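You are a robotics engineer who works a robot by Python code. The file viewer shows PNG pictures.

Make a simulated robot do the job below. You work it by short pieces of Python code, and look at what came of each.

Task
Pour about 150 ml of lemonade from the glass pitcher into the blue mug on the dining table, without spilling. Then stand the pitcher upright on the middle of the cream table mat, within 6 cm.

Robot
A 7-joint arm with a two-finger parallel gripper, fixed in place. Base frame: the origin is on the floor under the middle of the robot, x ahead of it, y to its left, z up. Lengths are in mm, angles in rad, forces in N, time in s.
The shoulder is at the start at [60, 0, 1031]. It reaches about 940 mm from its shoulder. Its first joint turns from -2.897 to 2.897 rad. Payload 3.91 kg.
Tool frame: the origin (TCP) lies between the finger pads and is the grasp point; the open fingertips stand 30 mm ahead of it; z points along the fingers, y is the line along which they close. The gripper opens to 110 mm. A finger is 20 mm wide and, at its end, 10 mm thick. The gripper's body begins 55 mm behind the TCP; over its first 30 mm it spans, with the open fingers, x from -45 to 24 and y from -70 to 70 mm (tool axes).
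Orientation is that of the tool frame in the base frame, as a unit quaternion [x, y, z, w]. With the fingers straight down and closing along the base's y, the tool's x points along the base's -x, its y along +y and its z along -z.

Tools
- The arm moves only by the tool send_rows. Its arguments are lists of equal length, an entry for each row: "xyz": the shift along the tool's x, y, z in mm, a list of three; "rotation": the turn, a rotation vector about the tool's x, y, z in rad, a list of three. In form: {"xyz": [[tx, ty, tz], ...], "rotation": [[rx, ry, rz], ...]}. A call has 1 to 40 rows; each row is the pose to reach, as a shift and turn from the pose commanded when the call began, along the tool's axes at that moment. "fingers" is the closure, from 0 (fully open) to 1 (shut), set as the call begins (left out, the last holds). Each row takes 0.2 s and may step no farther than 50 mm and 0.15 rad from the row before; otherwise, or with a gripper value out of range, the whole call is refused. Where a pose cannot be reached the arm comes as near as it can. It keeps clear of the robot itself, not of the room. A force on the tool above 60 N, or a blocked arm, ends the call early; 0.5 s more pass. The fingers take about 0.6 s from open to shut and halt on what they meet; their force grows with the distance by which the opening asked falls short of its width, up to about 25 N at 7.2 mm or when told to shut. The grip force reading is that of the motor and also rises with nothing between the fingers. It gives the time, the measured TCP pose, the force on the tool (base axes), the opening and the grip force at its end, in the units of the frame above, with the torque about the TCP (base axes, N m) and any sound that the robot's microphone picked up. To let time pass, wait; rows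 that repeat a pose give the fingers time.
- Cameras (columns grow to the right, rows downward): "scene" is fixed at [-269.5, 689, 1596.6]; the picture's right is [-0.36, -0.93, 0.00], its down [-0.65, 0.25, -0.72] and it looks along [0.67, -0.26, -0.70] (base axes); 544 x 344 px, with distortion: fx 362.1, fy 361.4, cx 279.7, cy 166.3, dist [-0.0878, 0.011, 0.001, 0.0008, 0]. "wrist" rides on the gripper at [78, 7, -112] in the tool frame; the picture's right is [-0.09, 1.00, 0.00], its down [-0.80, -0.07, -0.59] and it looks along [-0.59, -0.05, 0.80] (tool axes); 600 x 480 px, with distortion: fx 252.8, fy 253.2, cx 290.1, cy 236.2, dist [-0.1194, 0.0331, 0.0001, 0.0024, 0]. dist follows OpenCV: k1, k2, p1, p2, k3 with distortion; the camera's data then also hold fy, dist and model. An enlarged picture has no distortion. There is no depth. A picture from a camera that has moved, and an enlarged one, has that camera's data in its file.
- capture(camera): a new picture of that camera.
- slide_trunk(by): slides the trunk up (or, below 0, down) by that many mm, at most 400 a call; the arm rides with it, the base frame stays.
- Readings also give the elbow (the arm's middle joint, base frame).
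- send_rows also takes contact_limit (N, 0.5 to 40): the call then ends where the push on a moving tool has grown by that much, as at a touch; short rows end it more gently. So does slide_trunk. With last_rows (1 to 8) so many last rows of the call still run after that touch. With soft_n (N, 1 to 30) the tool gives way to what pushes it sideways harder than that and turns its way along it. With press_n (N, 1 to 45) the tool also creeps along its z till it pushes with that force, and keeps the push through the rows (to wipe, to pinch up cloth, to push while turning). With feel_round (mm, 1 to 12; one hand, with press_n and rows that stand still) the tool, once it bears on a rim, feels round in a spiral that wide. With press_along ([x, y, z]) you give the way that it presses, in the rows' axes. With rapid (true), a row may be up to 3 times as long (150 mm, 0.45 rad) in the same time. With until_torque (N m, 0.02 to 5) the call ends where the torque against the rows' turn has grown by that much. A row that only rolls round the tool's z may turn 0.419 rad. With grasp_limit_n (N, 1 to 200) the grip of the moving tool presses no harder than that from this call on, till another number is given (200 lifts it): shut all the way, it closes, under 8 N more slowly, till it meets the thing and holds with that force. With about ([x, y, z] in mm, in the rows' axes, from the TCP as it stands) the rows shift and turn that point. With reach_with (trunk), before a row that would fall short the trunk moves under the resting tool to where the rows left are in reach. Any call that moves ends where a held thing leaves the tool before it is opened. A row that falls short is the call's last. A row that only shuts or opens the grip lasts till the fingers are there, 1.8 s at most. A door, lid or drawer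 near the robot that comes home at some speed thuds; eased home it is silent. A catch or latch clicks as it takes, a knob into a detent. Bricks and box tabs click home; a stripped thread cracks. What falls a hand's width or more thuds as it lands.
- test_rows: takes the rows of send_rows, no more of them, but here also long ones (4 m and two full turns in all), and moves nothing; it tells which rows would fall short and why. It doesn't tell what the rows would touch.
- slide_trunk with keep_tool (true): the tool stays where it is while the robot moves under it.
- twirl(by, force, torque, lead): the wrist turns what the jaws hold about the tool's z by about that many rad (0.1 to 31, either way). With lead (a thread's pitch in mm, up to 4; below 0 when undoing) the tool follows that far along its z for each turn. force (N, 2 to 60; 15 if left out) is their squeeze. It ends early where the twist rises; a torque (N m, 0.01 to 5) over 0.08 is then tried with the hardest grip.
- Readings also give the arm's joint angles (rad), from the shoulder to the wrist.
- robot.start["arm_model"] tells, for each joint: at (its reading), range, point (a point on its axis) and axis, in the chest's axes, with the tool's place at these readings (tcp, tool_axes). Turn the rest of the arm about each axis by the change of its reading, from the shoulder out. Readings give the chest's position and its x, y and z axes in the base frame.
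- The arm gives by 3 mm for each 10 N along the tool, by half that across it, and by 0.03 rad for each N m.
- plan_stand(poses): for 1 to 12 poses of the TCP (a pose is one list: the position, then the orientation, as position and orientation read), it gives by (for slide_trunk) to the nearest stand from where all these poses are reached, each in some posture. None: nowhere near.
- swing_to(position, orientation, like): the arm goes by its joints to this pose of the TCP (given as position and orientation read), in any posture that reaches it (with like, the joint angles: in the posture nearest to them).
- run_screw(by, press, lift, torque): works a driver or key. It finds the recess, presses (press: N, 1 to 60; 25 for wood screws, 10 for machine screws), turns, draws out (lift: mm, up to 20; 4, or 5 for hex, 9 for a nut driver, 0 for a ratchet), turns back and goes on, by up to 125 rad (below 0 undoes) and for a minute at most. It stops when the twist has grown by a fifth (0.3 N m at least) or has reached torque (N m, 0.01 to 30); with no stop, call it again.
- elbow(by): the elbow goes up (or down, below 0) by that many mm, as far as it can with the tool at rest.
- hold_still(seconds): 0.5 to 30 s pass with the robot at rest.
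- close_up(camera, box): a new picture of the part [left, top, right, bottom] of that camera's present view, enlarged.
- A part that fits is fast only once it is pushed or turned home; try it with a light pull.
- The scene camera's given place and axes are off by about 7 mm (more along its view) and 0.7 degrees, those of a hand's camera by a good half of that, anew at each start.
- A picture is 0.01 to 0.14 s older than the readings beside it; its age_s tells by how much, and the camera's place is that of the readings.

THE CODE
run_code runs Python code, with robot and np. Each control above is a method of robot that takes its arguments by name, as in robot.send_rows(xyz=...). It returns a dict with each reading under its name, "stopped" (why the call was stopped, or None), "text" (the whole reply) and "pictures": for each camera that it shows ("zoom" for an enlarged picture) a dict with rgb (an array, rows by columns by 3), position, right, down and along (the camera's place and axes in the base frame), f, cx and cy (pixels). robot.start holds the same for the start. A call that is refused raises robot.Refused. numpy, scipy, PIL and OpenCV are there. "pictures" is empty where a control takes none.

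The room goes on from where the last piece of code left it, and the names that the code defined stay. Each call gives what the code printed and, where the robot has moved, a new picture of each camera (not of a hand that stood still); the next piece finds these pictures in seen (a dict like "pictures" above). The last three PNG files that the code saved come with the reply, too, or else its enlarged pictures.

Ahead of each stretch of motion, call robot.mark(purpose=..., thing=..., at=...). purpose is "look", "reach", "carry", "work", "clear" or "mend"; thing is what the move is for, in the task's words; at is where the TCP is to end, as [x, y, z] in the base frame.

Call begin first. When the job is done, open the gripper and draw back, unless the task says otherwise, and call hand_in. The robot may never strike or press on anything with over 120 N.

Request:
begin()

```text
The code runs in /workdir/runs/start0.
t: 0.0
position: [461.3, 173.0, 1208.5]
orientation: [0.0, 1.0, 0.0, 0.001]
wrist_force: [0.0, -0.4, 0.0]
torque: [-0.01, 0.0, -0.01]
grip_width: 110.1
grip_force: 0.1
joint angles: [-0.408, 0.126, -0.002, 1.539, 0.0, 1.477, 0.408]
elbow: [139.0, 33.2, 1403.2]
trunk travel left (down, up): [-476.0, 134.0]
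chest position: [-0.1, -0.2, 1035.9]
chest axes: [[1.0, 0.0, 0.0], [0.0, 1.0, -0.0001], [0.0, 0.0001, 1.0]]
at 0 s; pictures: scene, wrist
```

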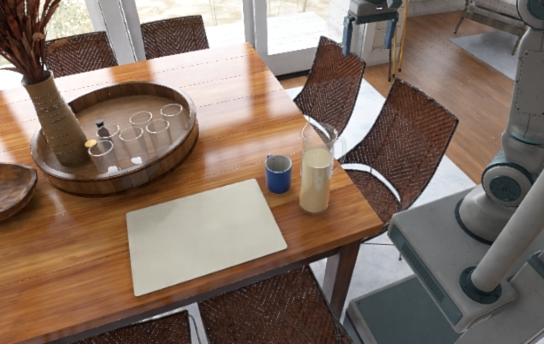

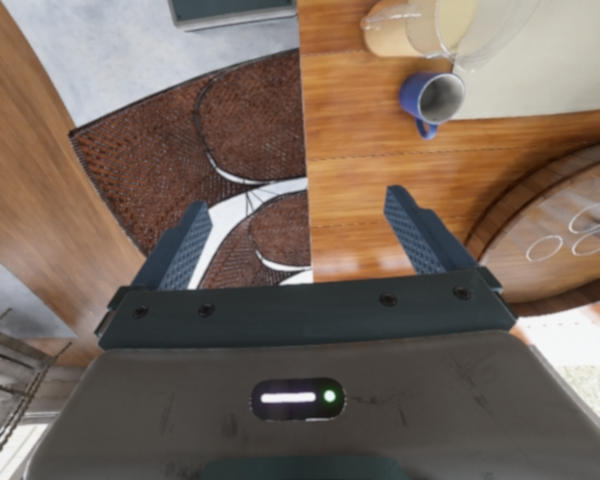

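```python
import numpy as np, cv2
from PIL import Image
print({k:v for k,v in robot.start.items() if k not in('pictures','text')})
for k,p in robot.start['pictures'].items():
    print(k,{a:b for a,b in p.items() if a!='rgb'})
r=robot.close_up(camera='scene',box=[250,105,370,225])
z1=r['pictures']['zoom'];print(r['text']);print({a:b for a,b in z1.items() if a!='rgb'},z1['rgb'].shape)
r=robot.close_up(camera='wrist',box=[345,0,555,150])
z2=r['pictures']['zoom'];print({a:b for a,b in z2.items() if a!='rgb'},z2['rgb'].shape)
```

```text
{'stopped': None, 't': 0.0, 'position': [461.3, 173.0, 1208.5], 'orientation': [0.0, 1.0, 0.0, 0.001], 'wrist_force': [0.0, -0.4, 0.0], 'torque': [-0.01, 0.0, -0.01], 'grip_width': 110.1, 'grip_force': 0.1, 'joint angles': [-0.408, 0.126, -0.002, 1.539, 0.0, 1.477, 0.408], 'elbow': [139.0, 33.2, 1403.2], 'trunk travel left (down, up)': [-476.0, 134.0], 'chest position': [-0.1, -0.2, 1035.9], 'chest axes': [[1.0, 0.0, 0.0], [0.0, 1.0, -0.0001], [0.0, 0.0001, 1.0]], 'arm_model': {'at': [-0.40928, 0.12531, -0.00175, 1.53886, 0.00017, 1.47742, 0.40753], 'range': [[-2.86234, 2.86234], [-1.46608, 2.05949], [-2.56563, 2.56563], [0.03491, 2.56563], [-2.86234, 2.86234], [-2.00713, 2.00713], [-3.00197, 3.00197]], 'point': [[60.0, -0.1, -164.9], [60.0, -0.1, -4.9], [73.0, 5.5, 108.2], [138.0, 33.6, 367.4], [243.6, 79.2, 394.6], [461.1, 173.1, 372.4], [461.1, 173.1, 302.4]], 'axis': [[0.0, 0.0001, -1.0], [-0.3979, 0.9174, 0.0001], [0.1147, 0.0496, 0.9922], [-0.3964, 0.9181, -0.0001], [0.9141, 0.3946, -0.0932], [-0.3964, 0.9181, 0.0], [0.0, 0.0001, -1.0]], 'slides': [False, False, False, False, False, False, False], 'tcp': [461.2, 173.1, 167.4], 'tool_axes': [[-1.0, 0.0, 0.0], [0.0, 1.0, 0.0001], [0.0, 0.0001, -1.0]]}}
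scene {'position': array([-269.5,  689. , 1596.6]), 'right': array([-0.3639, -0.9314,  0.    ]), 'down': array([-0.6479,  0.2531, -0.7184]), 'along': array([ 0.6692, -0.2614, -0.6956]), 'f': 362.1, 'cx': 279.7, 'cy': 166.3, 'fy': 361.4, 'dist': array([-0.0878,  0.011 ,  0.001 ,  0.0008,  0.    ]), 'model': 'radial', 'age_s': 0.036}
wrist {'position': array([ 383.7,  180.5, 1319. ]), 'right': array([ 8.790e-02,  9.961e-01, -7.000e-04]), 'down': array([ 0.8004, -0.0702,  0.5954]), 'along': array([ 0.593 , -0.0529, -0.8035]), 'f': 252.8, 'cx': 290.1, 'cy': 236.2, 'fy': 253.2, 'dist': array([-1.194e-01,  3.310e-02,  1.000e-04,  2.400e-03,  0.000e+00]), 'model': 'radial', 'age_s': 0.024}
2.85 times; it has an f, cx and cy of its own
{'position': array([-269.5,  689. , 1596.6]), 'right': array([-0.3639, -0.9314,  0.    ]), 'down': array([-0.6479,  0.2531, -0.7184]), 'along': array([ 0.6692, -0.2614, -0.6956]), 'f': 1033.3, 'cx': 184.7, 'cy': 176.6, 'age_s': 0.036} (346, 544, 3)
{'position': array([ 383.7,  180.5, 1319. ]), 'right': array([ 8.790e-02,  9.961e-01, -7.000e-04]), 'down': array([ 0.8004, -0.0702,  0.5954]), 'along': array([ 0.593 , -0.0529, -0.8035]), 'f': 637.6, 'cx': -140.9, 'cy': 681.3, 'age_s': 0.024} (479, 600, 3)
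at 0 s; pictures: 002_zoom.png, 003_zoom.png
```

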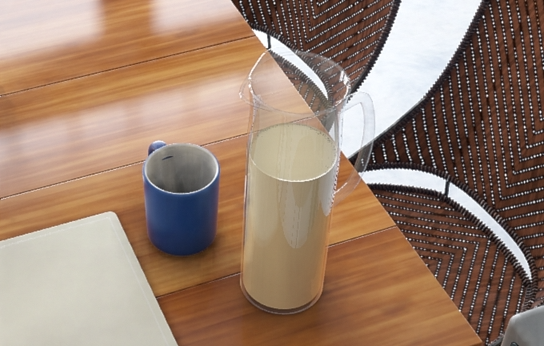

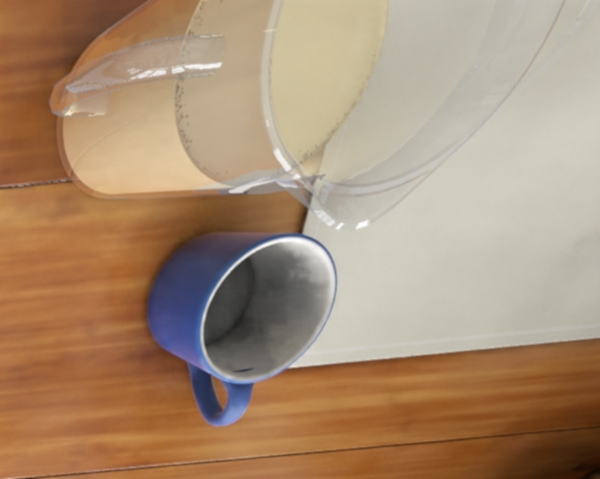

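```python
Z={}
def zoom(name,cam,box,scale=2):
    r=robot.close_up(camera=cam,box=box)
    z=r['pictures']['zoom'];Z[name]=z
    im=Image.fromarray(z['rgb']);im=im.resize((im.width*scale,im.height*scale),Image.LANCZOS);im.save(name+'.png')
    z['scale']=scale
    print(name,r['text'],z['f'],z['cx'],z['cy'],z['rgb'].shape)
    return z
zoom('s_mug','scene',[240,145,330,202])
zoom('s_ptop','scene',[275,112,365,169])
zoom('s_pbot','scene',[270,160,360,217])
```

```text
s_mug 6.03 times; it has an f, cx and cy of its own 2184.2 239.8 129.0 (346, 544, 3)
s_ptop 6.00 times; it has an f, cx and cy of its own 2173.4 28.3 329.1 (346, 544, 3)
s_pbot 6.01 times; it has an f, cx and cy of its own 2177.7 58.5 38.3 (346, 544, 3)
at 0 s; pictures: s_mug.png, s_ptop.png, s_pbot.png
```

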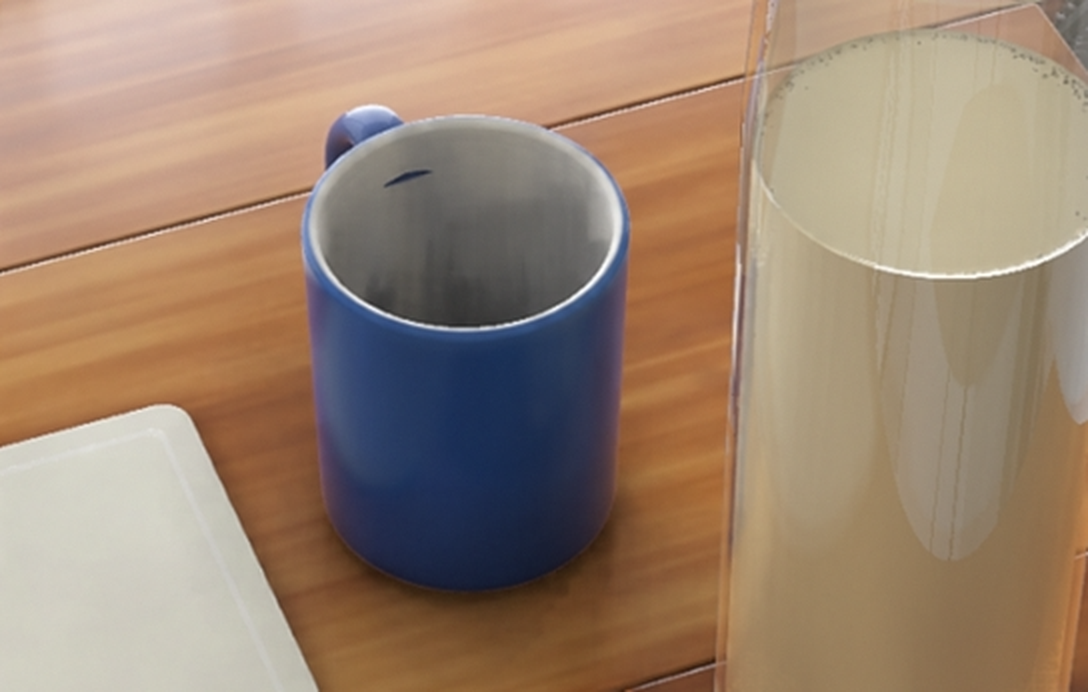

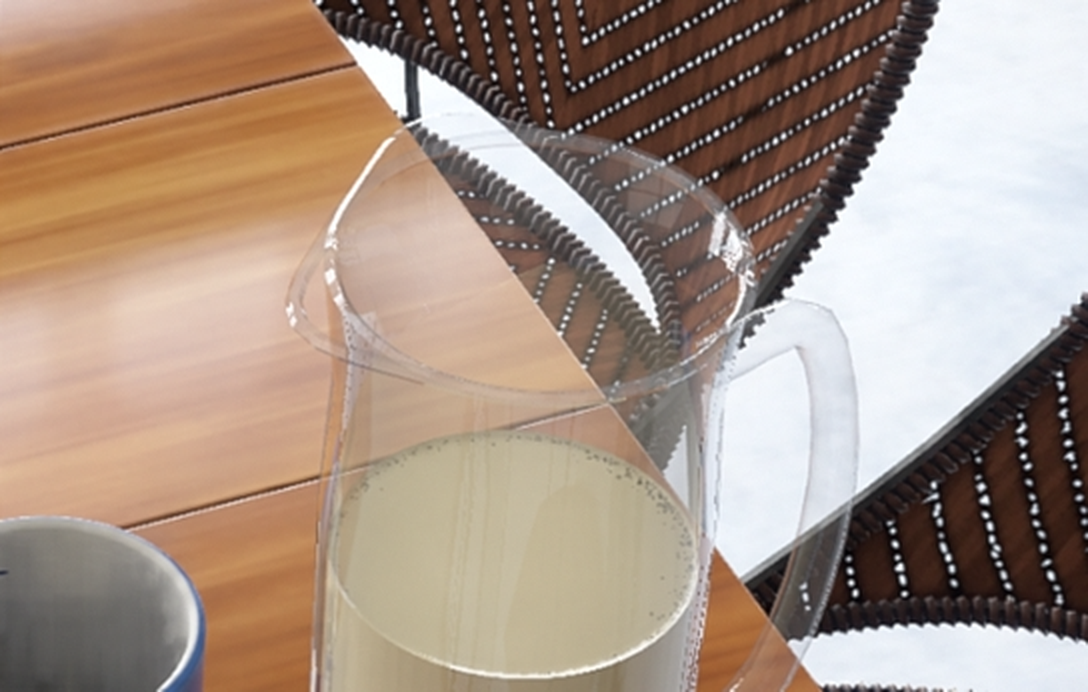

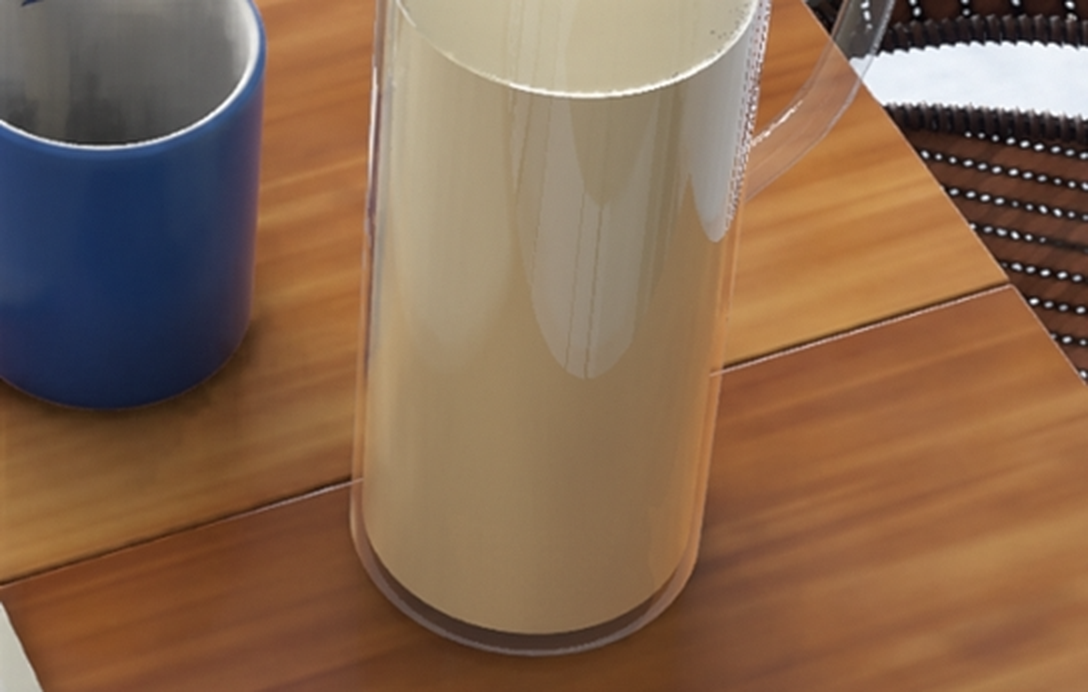

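```python
zoom('w_mug','wrist',[385,60,485,140])
zoom('w_p','wrist',[350,0,475,100])
zoom('w_p2','wrist',[425,0,550,100])
```

```text
w_mug 5.02 times; it has an f, cx and cy of its own 1269.3 -484.6 976.7 (479, 600, 3)
w_p 3.93 times; it has an f, cx and cy of its own 994.4 -225.6 1035.1 (479, 600, 3)
w_p2 4.05 times; it has an f, cx and cy of its own 1023.0 -572.8 1064.7 (479, 600, 3)
at 0 s; pictures: w_mug.png, w_p.png, w_p2.png
```

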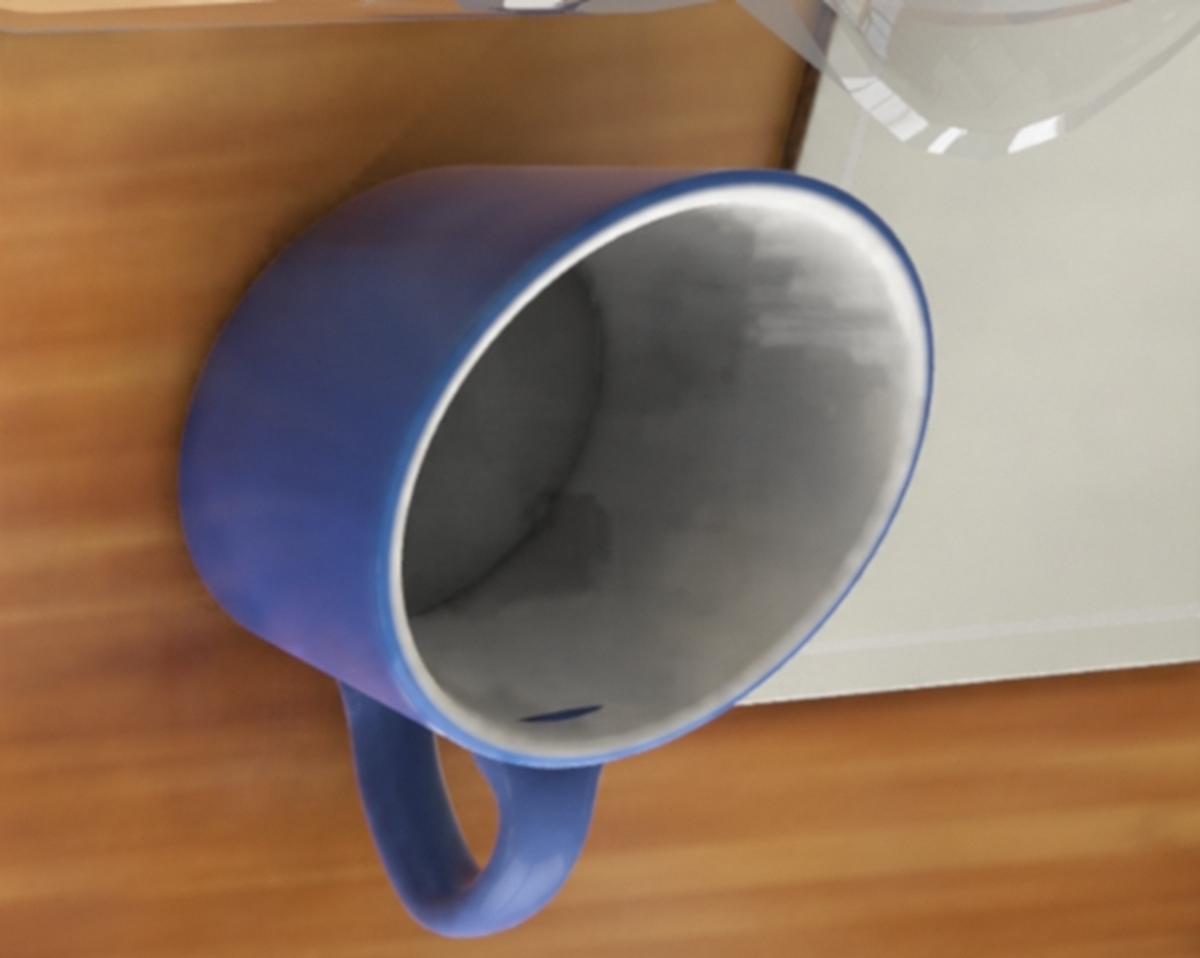

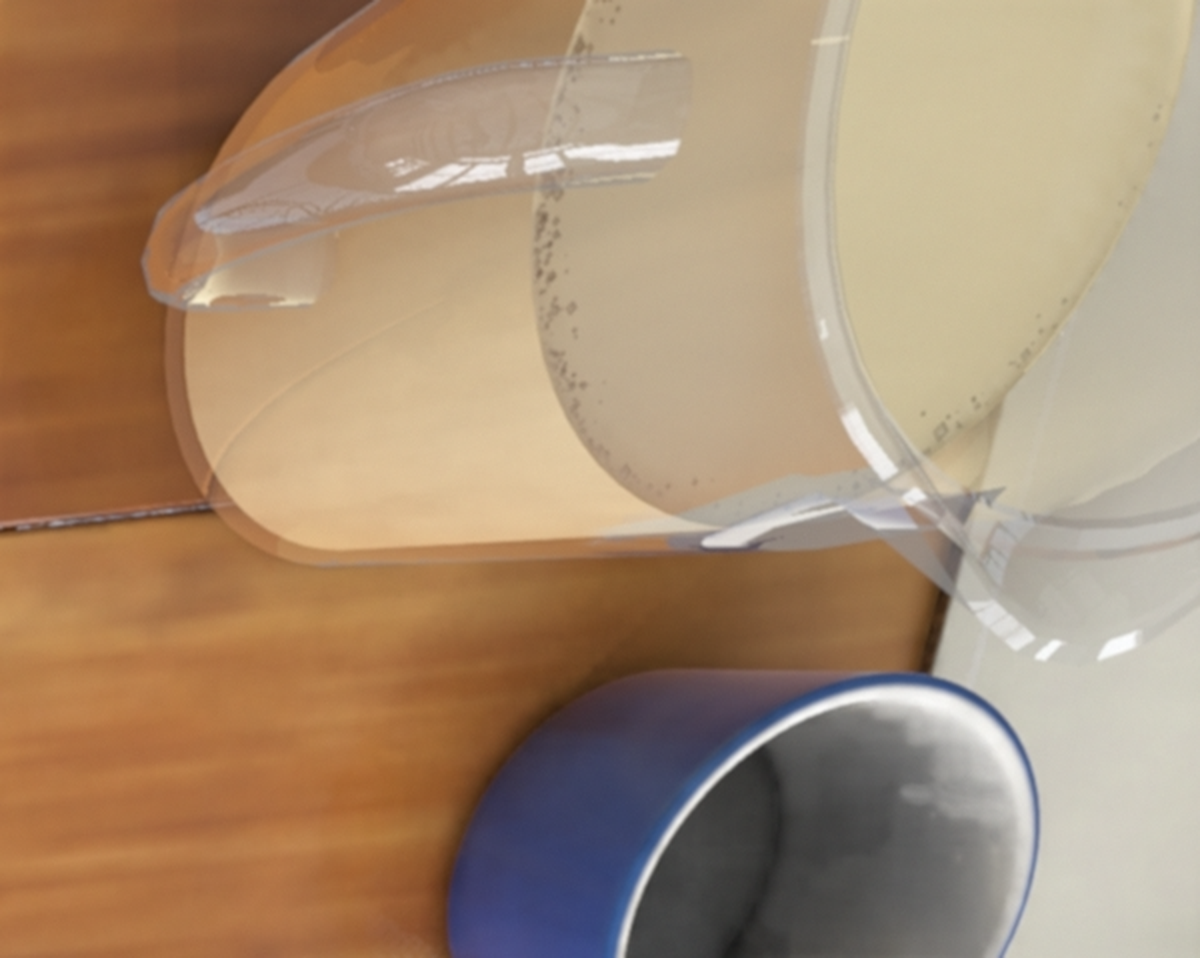

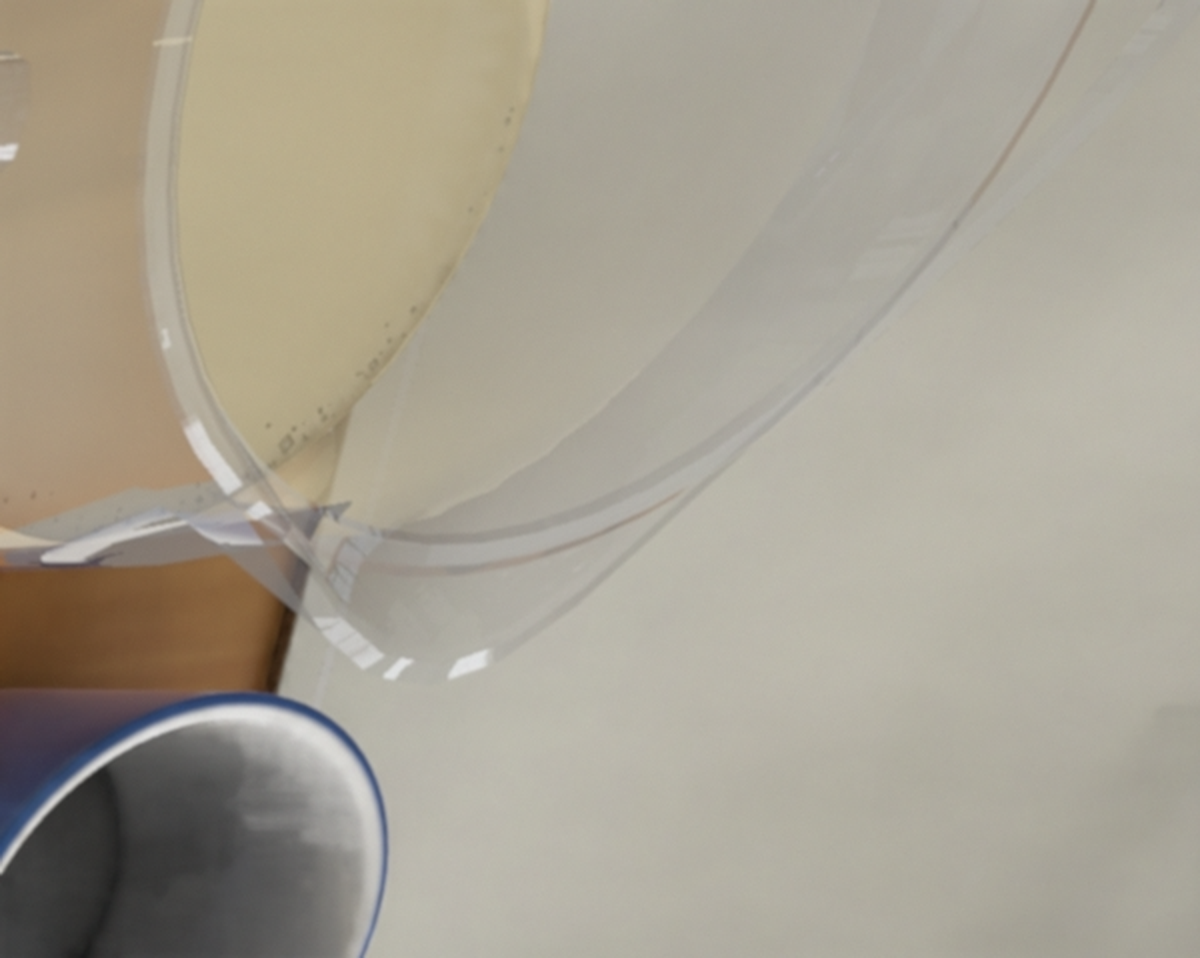

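```python
from scipy.optimize import least_squares
from scipy.spatial.transform import Rotation as Rot
def ray(z,u,v):
    s=z.get('scale',1)
    u=(u+0.5)/s-0.5; v=(v+0.5)/s-0.5
    if 'dist' in z:
        K=np.array([[z['f'],0,z['cx']],[0,z['fy'],z['cy']],[0,0,1]])
        x,y=cv2.undistortPoints(np.array([[[u,v]]],float),K,np.array(z['dist']))[0,0]
    else:
        x=(u-z['cx'])/z['f'];y=(v-z['cy'])/z['f']
    d=x*np.array(z['right'])+y*np.array(z['down'])+np.array(z['along'])
    return np.array(z['position'],float),d/np.linalg.norm(d)
def proj(z,P):
    P=np.atleast_2d(P)-np.array(z['position'])
    x=P@z['right'];y=P@z['down'];w=P@z['along'];x=x/w;y=y/w
    fy=z.get('fy',z['f'])
    if 'dist' in z:
        k1,k2,p1,p2,k3=z['dist'];r2=x*x+y*y;g=1+k1*r2+k2*r2**2+k3*r2**3
        x,y=x*g+2*p1*x*y+p2*(r2+2*x*x),y*g+p1*(r2+2*y*y)+2*p2*x*y
    s=z.get('scale',1)
    return np.stack([(z['f']*x+z['cx']+0.5)*s-0.5,(fy*y+z['cy']+0.5)*s-0.5],1)
def tri(*rs):
    A=np.zeros((3,3));b=np.zeros(3)
    for o,d in rs:
        M=np.eye(3)-np.outer(d,d);A+=M;b+=M@o
    P=np.linalg.solve(A,b)
    return P,[round(float(np.linalg.norm(np.cross(P-o,d))),1) for o,d in rs]
def onz(z,u,v,h):
    o,d=ray(z,u,v);return o+d*(h-o[2])/d[2]
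np.set_printoptions(precision=2,suppress=True,linewidth=150)
print('mark',tri(ray(Z['s_mug'],408,178),ray(Z['w_mug'],562,714)))
print('mark ends',tri(ray(Z['s_mug'],385,186),ray(Z['w_mug'],602,707)),tri(ray(Z['s_mug'],431,171),ray(Z['w_mug'],522,720)))
print('spout?',tri(ray(Z['s_ptop'],288,312),ray(Z['w_p2'],430,682)),tri(ray(Z['s_ptop'],430,115),ray(Z['w_p2'],430,682)))
def fitc(z,pts,h):
    P=np.array([onz(z,u,v,h) for u,v in pts])[:,:2]
    r=least_squares(lambda p:np.linalg.norm(P-p[:2],axis=1)-p[2],[*P.mean(0),40])
    return r.x,np.std(r.fun)
smr=[(303,222),(325,172),(400,124),(470,115),(550,129),(610,172),(630,222)]
wmr=[(760,169),(860,200),(920,285),(934,370),(905,495),(840,603),(735,707),(570,768),(470,748),(680,183)]
sl=[(329,548),(350,488),(430,441),(510,431),(600,449),(670,497),(697,570),(660,640),(600,668),(520,677),(440,662),(360,612)]
wl=[(588,0),(552,100),(532,230),(545,360),(600,460),(680,517),(920,455),(1000,400),(1080,300),(1150,170),(1190,30)]
for h in (820,830,840,850,860,870):
    print(h,fitc(Z['s_mug'],smr,h),fitc(Z['w_mug'],wmr,h))
for h in (900,910,920,930,940,950,960):
    print(h,fitc(Z['s_ptop'],sl,h),fitc(Z['w_p'],wl,h))
```

```text
mark (array([485.4 , 420.13, 855.94]), [7.9, 7.9])
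mark ends (array([484.88, 426.44, 855.87]), [8.0, 8.0]) (array([485.8 , 413.86, 855.8 ]), [7.9, 7.9])
spout? (array([403.69, 378.07, 991.73]), [7.3, 7.3]) (array([ 400.16,  348.44, 1039.54]), [7.1, 7.1])
820 (array([490.69, 395.69,  42.15]), np.float64(0.17125990428516605)) (array([464.77, 450.99,  44.43]), np.float64(0.20899808982671828))
830 (array([480.9 , 399.47,  41.61]), np.float64(0.16905465184783355)) (array([463.15, 445.57,  43.54]), np.float64(0.20480975135323184))
840 (array([471.11, 403.25,  41.07]), np.float64(0.1668493994104694)) (array([461.52, 440.15,  42.65]), np.float64(0.2006214128797513))
850 (array([461.32, 407.02,  40.52]), np.float64(0.16464414697309976)) (array([459.9 , 434.73,  41.76]), np.float64(0.19643307440626445))
860 (array([451.53, 410.8 ,  39.98]), np.float64(0.16243889453572702)) (array([458.28, 429.31,  40.87]), np.float64(0.19224473593278257))
870 (array([441.74, 414.58,  39.44]), np.float64(0.16023364209839341)) (array([456.65, 423.89,  39.98]), np.float64(0.18805639745930164))
900 (array([395.65, 313.21,  43.23]), np.float64(0.34466645905972454)) (array([344.41, 382.98,  47.1 ]), np.float64(0.36989208705277543))
910 (array([386.1 , 318.61,  42.61]), np.float64(0.33971862014127396)) (array([345.35, 378.15,  45.98]), np.float64(0.36106411361476676))
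920 (array([376.55, 324.  ,  41.99]), np.float64(0.3347707812228121)) (array([346.29, 373.31,  44.86]), np.float64(0.35223614017676447))
930 (array([367.  , 329.4 ,  41.37]), np.float64(0.32982294230435066)) (array([347.23, 368.48,  43.73]), np.float64(0.34340816673874713))
940 (array([357.46, 334.79,  40.75]), np.float64(0.3248751033858973)) (array([348.17, 363.65,  42.61]), np.float64(0.3345801933007361))
950 (array([347.91, 340.19,  40.13]), np.float64(0.3199272644674459)) (array([349.1 , 358.82,  41.48]), np.float64(0.3257522198627027))
960 (array([338.36, 345.58,  39.51]), np.float64(0.31497942554899644)) (array([350.04, 353.98,  40.36]), np.float64(0.31692424642469025))
at 0 s; pictures: none, as the robot has not moved
```

```python
def topview(z,h,c,half=110,res=0.4):
    n=int(2*half/res)
    # image up = +x, image left = +y
    ii,jj=np.mgrid[0:n,0:n]
    X=c[0]+half-ii*res;Y=c[1]+half-jj*res
    zz=dict(z);zz['scale']=1
    uv=proj(zz,np.stack([X.ravel(),Y.ravel(),np.full(n*n,h)],1)).reshape(n,n,2).astype(np.float32)
    return cv2.remap(z['rgb'],uv[...,0],uv[...,1],cv2.INTER_CUBIC)
a=topview(Z['s_ptop'],1015,(350,350));b=topview(z2,1015,(350,350))
Image.fromarray(np.hstack([a,b])).save('tv.png')
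zoom('s_grip','scene',[320,0,430,70])
zoom('w_fing','wrist',[100,160,520,340])
```

```text
s_grip 4.58 times; it has an f, cx and cy of its own 1656.9 -176.7 790.5 (346, 544, 3)
w_fing 1.30 times; it has an f, cx and cy of its own 329.8 271.1 219.3 (479, 600, 3)
at 0 s; pictures: tv.png, s_grip.png, w_fing.png
```

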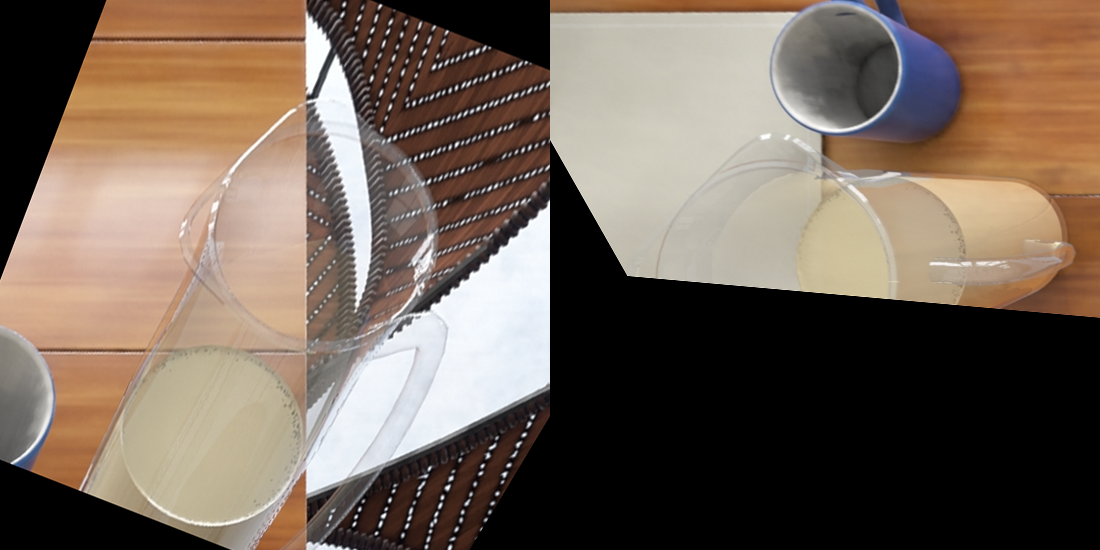

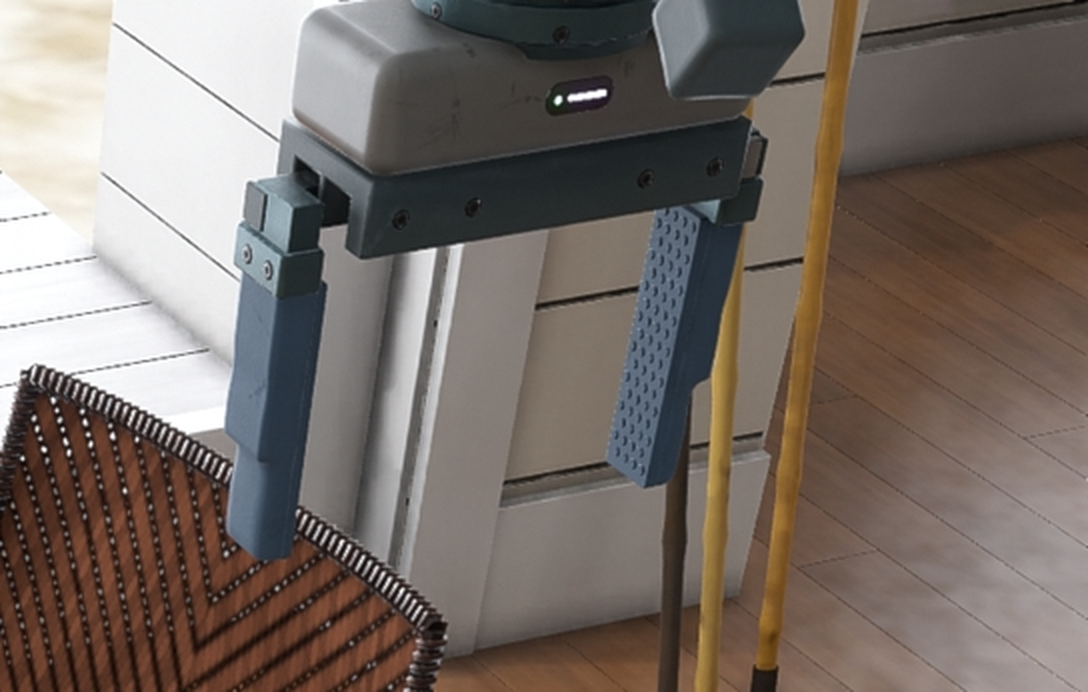

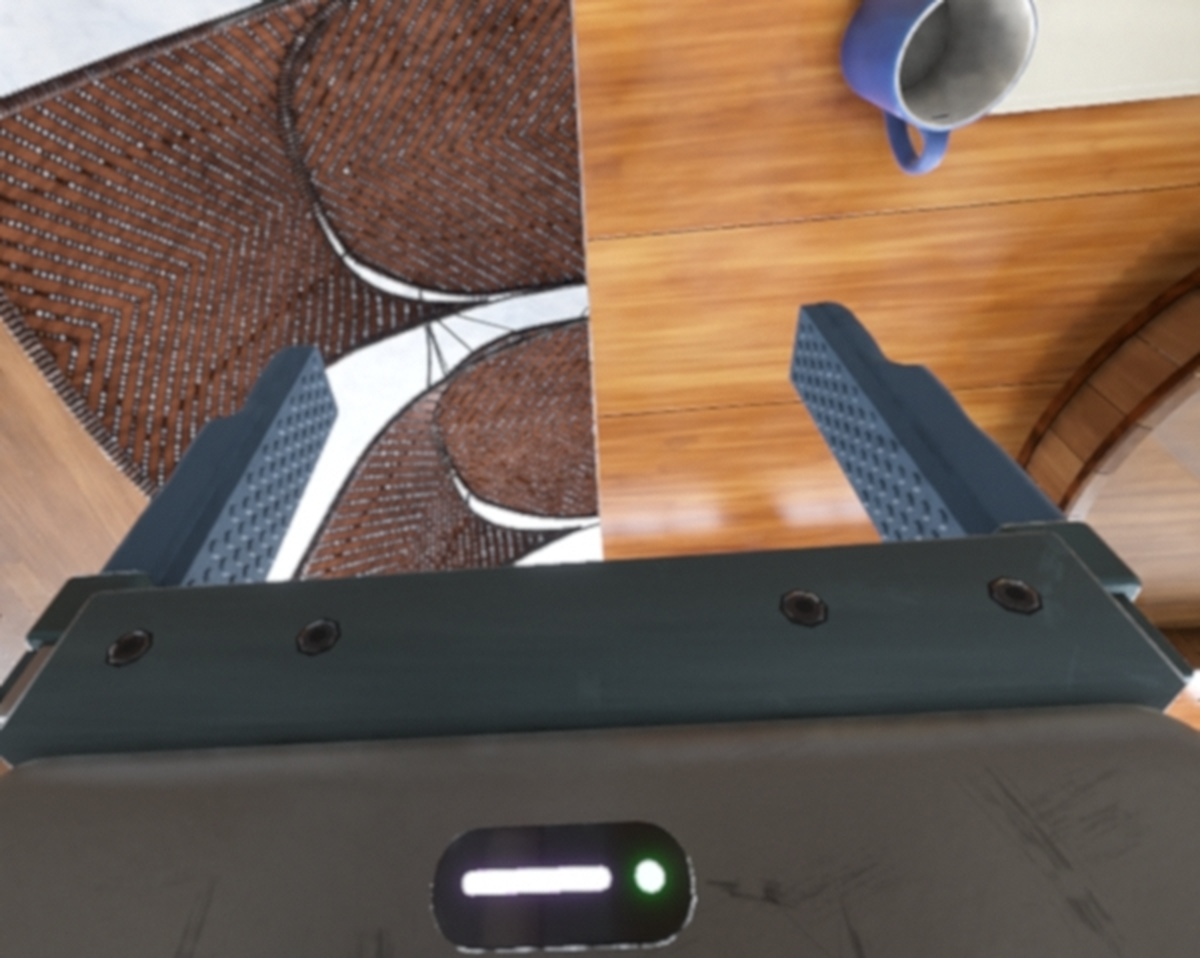

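```python
P0=np.array(robot.start['position']);R0=Rot.from_quat(robot.start['orientation'])
for t in [(10,-55,30),(-10,-55,30),(10,55,30),(-10,55,30),(10,65,30),(-10,65,30)]:
    p=P0+R0.apply(t);print(t,proj(Z['w_fing'],p),proj(Z['s_grip'],p))
zoom('s_mat','scene',[110,170,320,303])
zoom('s_edge','scene',[200,60,420,250])
zoom('w_tab','wrist',[280,0,600,256])
```

```text
(10, -55, 30) [[305.54 333.1 ]] [[615.22 463.66]]
(-10, -55, 30) [[329.12 403.44]] [[575.64 433.62]]
(10, 55, 30) [[776.54 295.17]] [[266.5  530.92]]
(-10, 55, 30) [[766.64 370.79]] [[230.79 498.95]]
(10, 65, 30) [[821.17 291.57]] [[233.68 537.25]]
(-10, 65, 30) [[807.98 367.7 ]] [[198.35 505.09]]
s_mat 2.51 times; it has an f, cx and cy of its own 908.6 440.9 -9.3 (346, 544, 3)
s_edge 1.78 times; it has an f, cx and cy of its own 644.9 216.4 193.8 (346, 544, 3)
w_tab 1.68 times; it has an f, cx and cy of its own 425.3 20.9 441.7 (479, 600, 3)
at 0 s; pictures: s_mat.png, s_edge.png, w_tab.png
```

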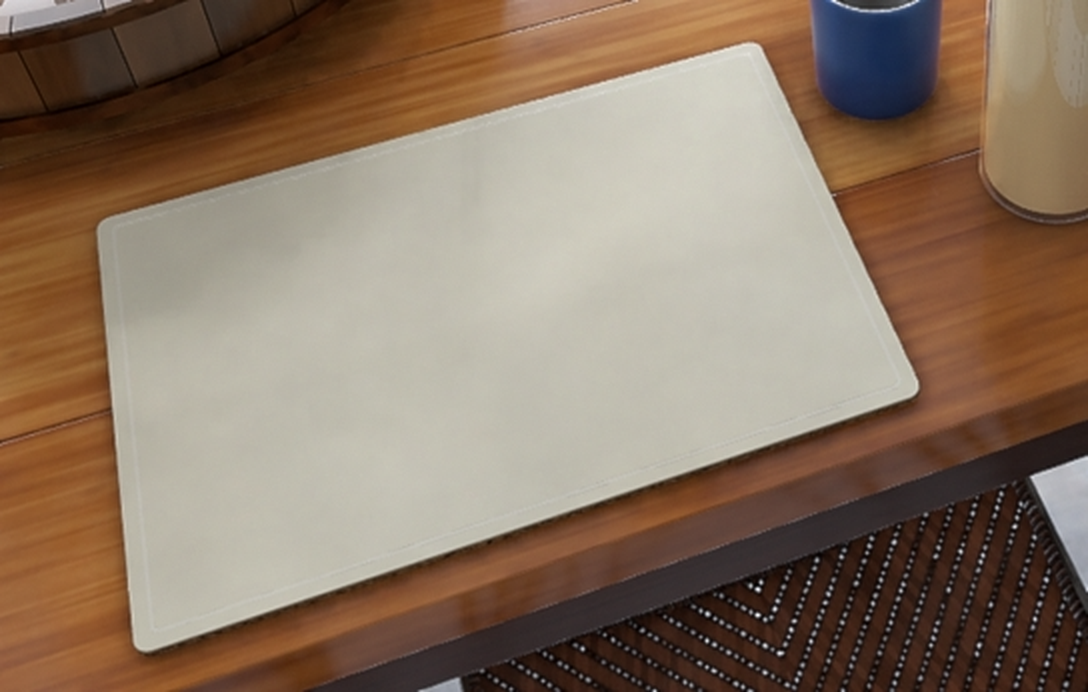

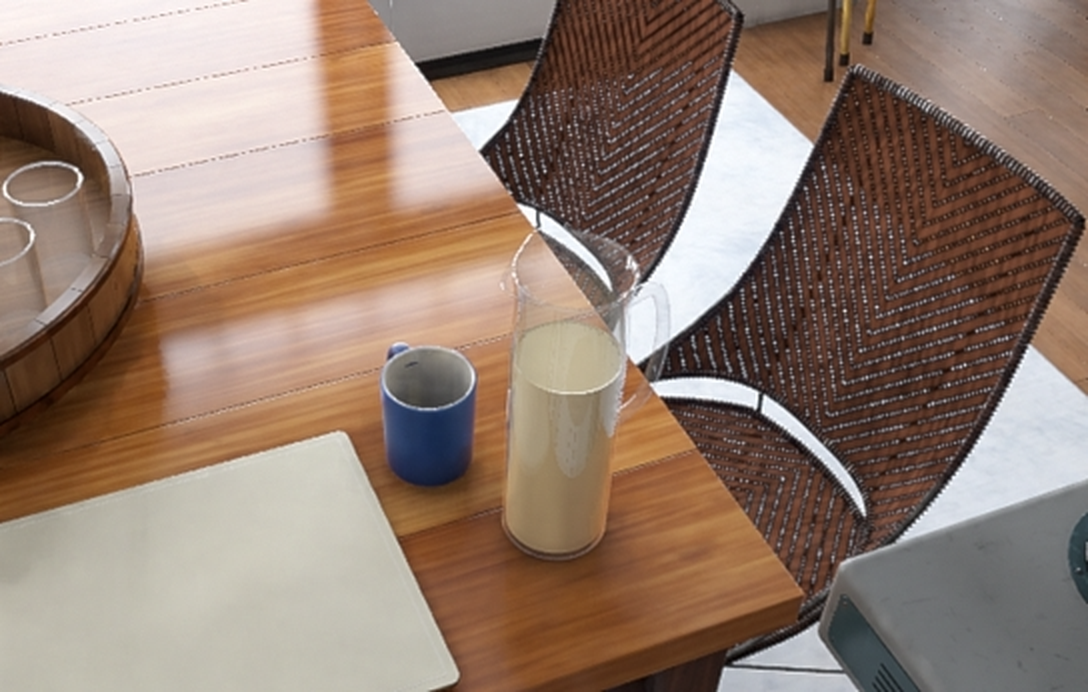

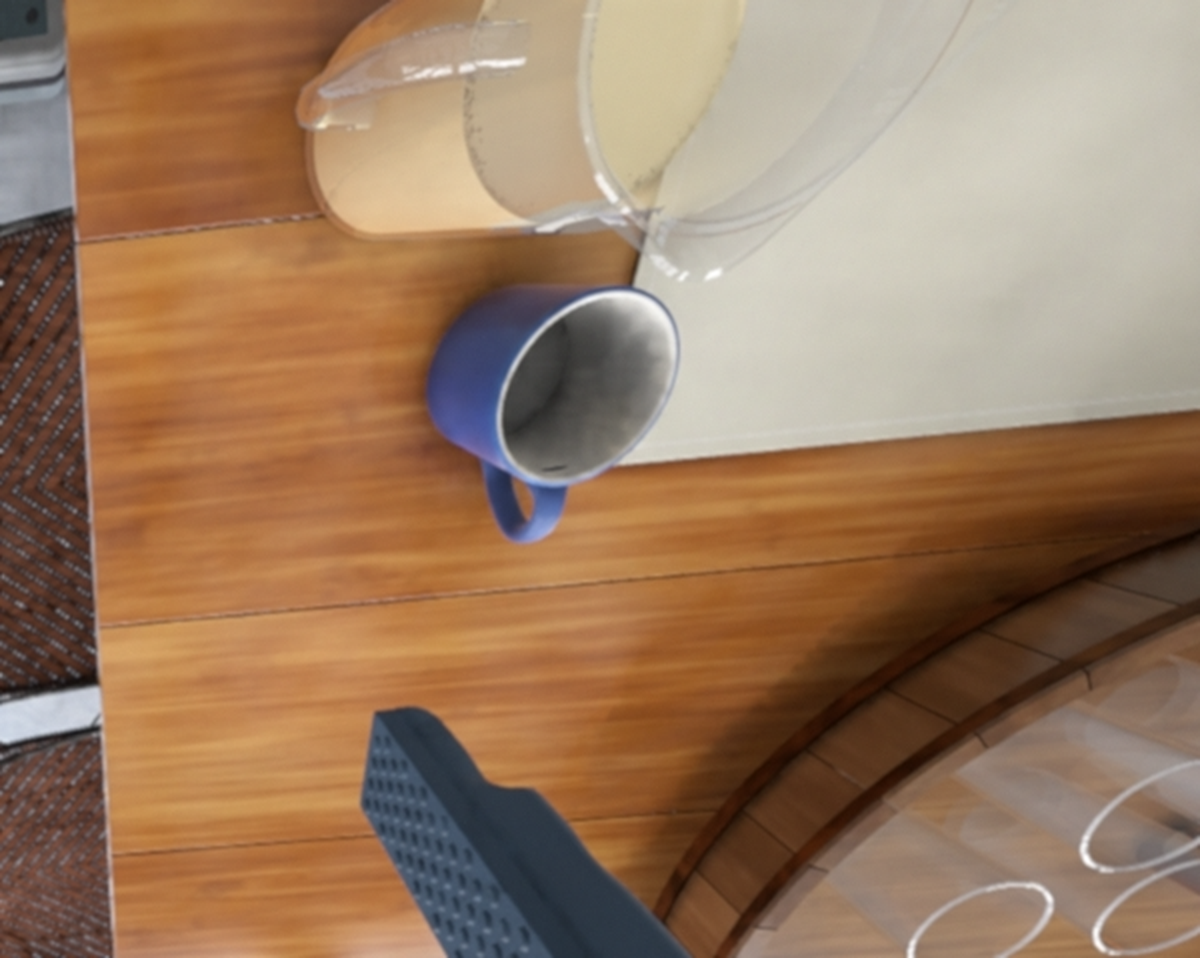

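```python
for k in Z:
    Z[k]['cam']='s' if k.startswith('s') else 'w'
def corr(z,x):
    d=x[:6] if z['cam']=='s' else x[6:12]
    M=np.stack([z['right'],z['down'],z['along']],1)
    M2=M@Rot.from_rotvec(d[3:6]).as_matrix()
    q=dict(z);q['position']=np.array(z['position'])+M@d[:3];q['right'],q['down'],q['along']=M2.T
    return q
T=lambda t:P0+R0.apply(t)
def circ_res(z,pts,c,h,r):
    P=np.array([onz(z,u,v,h) for u,v in pts])[:,:2]
    return np.linalg.norm(P-c,axis=1)-r
smb=[(335,530),(370,565),(420,586),(470,591),(530,581),(580,553),(606,520)]
wmb=[(400,176),(320,220),(240,300),(195,400),(180,480),(195,565),(230,615)]
spb=[(352,535),(372,585),(420,627),(480,650),(545,657),(610,643),(665,608),(695,560)]
wpb=[(167,330),(172,420),(205,498),(260,550),(310,566),(300,58),(240,118)]
names=dict(zt=760,ye=200,x1=380,x2=560,x3=740,ye2=200,ye3=200,sa=52,sb=28,sx=20,sz=-65,lx=25,ly=10,lz=-95,mx=485,my=420,mz=855,
 cx=370,cy=700,ma=0,mw=150,ml=225,ux=455,uy=420,uh=860,ur=40,ubr=39,px=350,py=350,pl=955,plr=40,pbr=44)
keys=list(names)
def base_res(x,v):
    C={k:corr(Z[k],x) for k in ['s_mug','s_ptop','s_pbot','w_mug','w_p','w_p2','s_grip','w_fing','s_mat','s_edge','w_tab']}
    r=[x[:3]/[5,5,9],x[3:6]/0.009,x[6:9]/3.5,x[9:12]/0.005]
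    def ob(k,P,uv,s=2.5): r.append((proj(C[k],np.array(P,float))[0]-uv)/s)
    ob('w_fing',T((10,-55,30)),(317,346),4);ob('w_fing',T((-10,-55,30)),(338,412),4);ob('w_fing',T((10,55,30)),(802,305),4);ob('w_fing',T((-10,55,30)),(791,378),4)
    ob('s_grip',T((10,-55,30)),(644,489),4);ob('s_grip',T((-10,-55,30)),(607,463),4);ob('s_grip',T((10,55,30)),(292,557),4);ob('s_grip',T((-10,65,30)),(226,533),5)
    for y,a,b in [(v['sa'],(401,219),(1015,595)),(v['sb'],(473,208),(804,608)),(-v['sb'],(645,178),(318,636)),(-v['sa'],(715,166),(129,647))]:
        p=T((v['sx'],y,v['sz']));ob('s_grip',p,a);ob('w_fing',p,b,4)
    p=T((v['lx'],v['ly'],v['lz']));ob('s_grip',p,(558,100));ob('w_fing',p,(650,876))
    zt=v['zt']
    p=(v['x1'],v['ye'],zt);ob('s_pbot',p,(1010,284));ob('w_tab',p,(78,243))
    p=(v['x2'],v['ye2'],zt);ob('s_ptop',p,(608,403));ob('w_tab',p,(99,627))
    p=(v['x3'],v['ye3'],zt);ob('s_ptop',p,(357,64));ob('w_tab',p,(112,855))
    p=(v['mx'],v['my'],v['mz']);ob('s_mug',p,(408,178));ob('w_mug',p,(562,714))
    Rm=Rot.from_rotvec([0,0,v['ma']]);c=np.array([v['cx'],v['cy'],zt+3])
    for s,uv in [((1,1),(95,221)),((1,-1),(757,40)),((-1,-1),(921,394)),((-1,1),(134,656))]:
        ob('s_mat',c+Rm.apply([s[0]*v['mw'],s[1]*v['ml'],0]),uv)
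    for uv in [(620,465),(1199,410)]: r.append([(Rm.inv().apply(onz(C['w_tab'],*uv,zt+3)-c)[0]-v['mw'])/1.5])
    for uv in [(650,215),(633,283)]: r.append([(Rm.inv().apply(onz(C['w_tab'],*uv,zt+3)-c)[1]+v['ml'])/1.5])
    u=np.array([v['ux'],v['uy']]);p=np.array([v['px'],v['py']])
    r+= [circ_res(C['s_mug'],smr,u,v['uh'],v['ur']),circ_res(C['w_mug'],wmr,u,v['uh'],v['ur']),
         circ_res(C['s_mug'],smb,u,zt+3,v['ubr'])/1.5,circ_res(C['w_mug'],wmb,u,zt+3,v['ubr'])/1.5,
         circ_res(C['s_ptop'],sl,p,v['pl'],v['plr']),circ_res(C['w_p'],wl,p,v['pl'],v['plr']),
         circ_res(C['s_pbot'],spb,p,zt+2,v['pbr'])/1.5,circ_res(C['w_p'],wpb,p,zt+2,v['pbr'])/1.5]
    return r
def res(x):
    return np.concatenate(base_res(x,dict(zip(keys,x[12:]))))
sol=least_squares(res,np.r_[np.zeros(12),list(names.values())],x_scale='jac')
X=sol.x;V=dict(zip(keys,X[12:]));sd=np.sqrt(np.diag(np.linalg.inv(sol.jac.T@sol.jac)))
print(X[:3],np.degrees(X[3:6]),X[6:9],np.degrees(X[9:12]),sol.cost)
print({k:(round(float(V[k]),1),round(float(s),1)) for k,s in zip(keys,sd[12:])})
print(sol.fun)
```

```text
[ 0.09 -1.22  5.77] [ 0.44 -0.37 -0.13] [-3.77 -2.19  3.37] [ 0.11 -0.11  0.11] 7.54402936812465
{'zt': (777.5, 3.2), 'ye': (195.1, 1.3), 'x1': (379.7, 1.4), 'x2': (577.7, 2.1), 'x3': (756.1, 3.1), 'ye2': (195.3, 1.4), 'ye3': (195.9, 1.7), 'sa': (45.6, 0.5), 'sb': (25.0, 0.3), 'sx': (22.2, 0.7), 'sz': (-63.2, 0.7), 'lx': (23.4, 1.3), 'ly': (6.6, 0.3), 'lz': (-87.0, 0.8), 'mx': (489.8, 1.5), 'my': (419.1, 1.7), 'mz': (858.0, 2.7), 'cx': (371.0, 2.2), 'cy': (675.1, 3.2), 'ma': (0.0, 0.0), 'mw': (138.7, 1.1), 'ml': (198.4, 1.4), 'ux': (455.3, 1.5), 'uy': (416.6, 1.6), 'uh': (871.8, 2.6), 'ur': (39.4, 0.5), 'ubr': (37.2, 0.6), 'px': (350.3, 1.3), 'py': (347.3, 1.2), 'pl': (962.0, 1.8), 'plr': (39.7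, 0.3), 'pbr': (42.4, 0.5)}
[ 0.02 -0.24  0.64  0.86 -0.71 -0.26 -1.08 -0.63  0.96  0.39 -0.38  0.39  0.21 -1.    0.79  0.29 -0.53 -0.65 -0.67  0.3   0.02  0.15 -0.72 -0.87
  0.26 -0.03 -0.31 -0.4  -0.05 -0.01  0.06  0.32  0.12 -0.35 -0.06  0.09  0.29  0.38 -0.05  0.04  0.01  0.64  0.02 -0.01  0.    0.07 -0.    0.02
  0.15 -0.34  0.41 -0.26  0.06 -0.06  0.16 -0.02  0.01  0.02  0.02  0.04 -0.16 -0.13 -0.09 -0.11 -0.03 -0.03 -0.17  0.64  0.32  0.06 -0.04 -0.17
 -0.34  0.01 -0.14  0.13  0.05 -0.23  0.1  -0.22  0.26  0.05  0.06  0.07  0.13 -0.08  0.15 -0.03 -0.4   0.21  0.16  0.05 -0.32  0.12  0.13  0.03
 -0.15 -0.09 -0.02  0.07  0.39  0.05  0.13 -0.47 -0.24 -0.04  0.09  0.24  0.36 -0.16 -0.09  0.07 -0.22 -0.28  0.64  0.17 -0.16 -0.34 -0.32 -0.11
 -0.01 -0.04  0.12 -0.05  0.36 -0.84  0.41  0.14  0.14 -0.05 -0.12  0.25  0.11 -0.21 -0.09 -0.21 -0.13  0.16 -0.2  -0.04 -0.09  0.03  0.03  0.08
  0.42]
at 0 s; pictures: none, as the robot has not moved
```

```python
C={k:corr(Z[k],X) for k in Z}
pc=np.array([V['px'],V['py']])
print('lip +x',tri(ray(C['s_ptop'],430,117),ray(C['w_p2'],430,682)))
print('handle top outer',tri(ray(C['s_ptop'],810,303),ray(C['w_p'],400,135)))
print('handle top root',tri(ray(C['s_ptop'],735,335),ray(C['w_p'],690,100)))
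print('handle low root',tri(ray(C['s_pbot'],748,185),ray(C['w_p'],325,270)))
srim=[(331,255),(345,310),(400,360),(480,390),(560,398),(640,388),(700,362),(745,310),(755,265),(735,215),(690,175),(620,143)]
wrim=[(165,0),(145,150),(150,300),(185,430),(450,575),(600,535),(800,400),(950,235),(1095,0)]
for h in (1010,1020,1030,1040):print(h,fitc(C['s_ptop'],srim,h),fitc(C['w_p2'],wrim,h))
def onplane(z,u,v,p,n):
    o,d=ray(z,u,v);return o+d*((p-o)@n)/(d@n)
p3=np.r_[pc,V['zt']]
for k,uv in [('s_ptop',(790,298)),('s_ptop',(835,315)),('s_ptop',(858,420)),('s_ptop',(812,420)),('s_ptop',(845,560)),('s_pbot',(830,130)),('s_pbot',(745,205)),('s_pbot',(755,145)),('s_ptop',(288,312))]:
    print(k,uv,onplane(C[k],*uv,p3,np.array([1,0,0]))-p3)
z2['cam']='w'
a=topview(C['s_ptop'],1025,pc,80,0.25);b=topview(corr(z2,X),1025,pc,80,0.25)
Image.fromarray(np.hstack([a,b])).save('tv.png')
z=zoom('s_rim','scene',[292,114,350,151],3)
print('chair top',[tri(ray(C['s_edge'],855,66),ray(corr({**robot.start['pictures']['wrist'],'cam':'w'},X),*uv)) for uv in [(71,133)]],tri(ray(C['s_edge'],1084,218),ray(corr({**robot.start['pictures']['wrist'],'cam':'w'},X),71,133)))
```

```text
lip +x (array([ 404.51,  347.52, 1040.35]), [0.2, 0.2])
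handle top outer (array([ 352.1 ,  277.27, 1007.35]), [2.9, 2.9])
handle top root (array([ 349.08,  302.9 , 1011.08]), [2.6, 2.6])
handle low root (array([349.12, 302.04, 882.73]), [4.1, 4.1])
1010 (array([385.69, 327.88,  46.01]), np.float64(0.40164114242212984)) (array([347.93, 366.4 ,  48.39]), np.float64(0.2504273236326455))
1020 (array([374.53, 334.03,  45.22]), np.float64(0.39475739423397177)) (array([349.1 , 360.18,  46.8 ]), np.float64(0.24221631995812176))
1030 (array([363.38, 340.19,  44.44]), np.float64(0.38787364604580565)) (array([350.27, 353.97,  45.21]), np.float64(0.23400531628357366))
1040 (array([352.23, 346.35,  43.65]), np.float64(0.380989897857638)) (array([351.44, 347.75,  43.63]), np.float64(0.22579431260904348))
s_ptop (790, 298) [  0.   -60.35 236.67]
s_ptop (835, 315) [  0.   -72.17 228.58]
s_ptop (858, 420) [  0.   -82.27 196.05]
s_ptop (812, 420) [  0.   -70.45 199.7 ]
s_ptop (845, 560) [  0.  -84.9 153.7]
s_pbot (830, 130) [  0.   -70.72 110.84]
s_pbot (745, 205) [  0.   -50.65  93.48]
s_pbot (755, 145) [  0.   -51.12 112.92]
s_ptop (288, 312) [  0.    56.1  267.02]
s_rim 9.25 times; it has an f, cx and cy of its own 3349.4 -111.7 487.7 (346, 544, 3)
chair top [(array([ 411.06,   65.24, 1135.41]), [39.7, 39.7])] (array([ 442.39, -237.05,  866.78]), [2.7, 2.7])
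at 0 s; pictures: tv.png, s_rim.png
```

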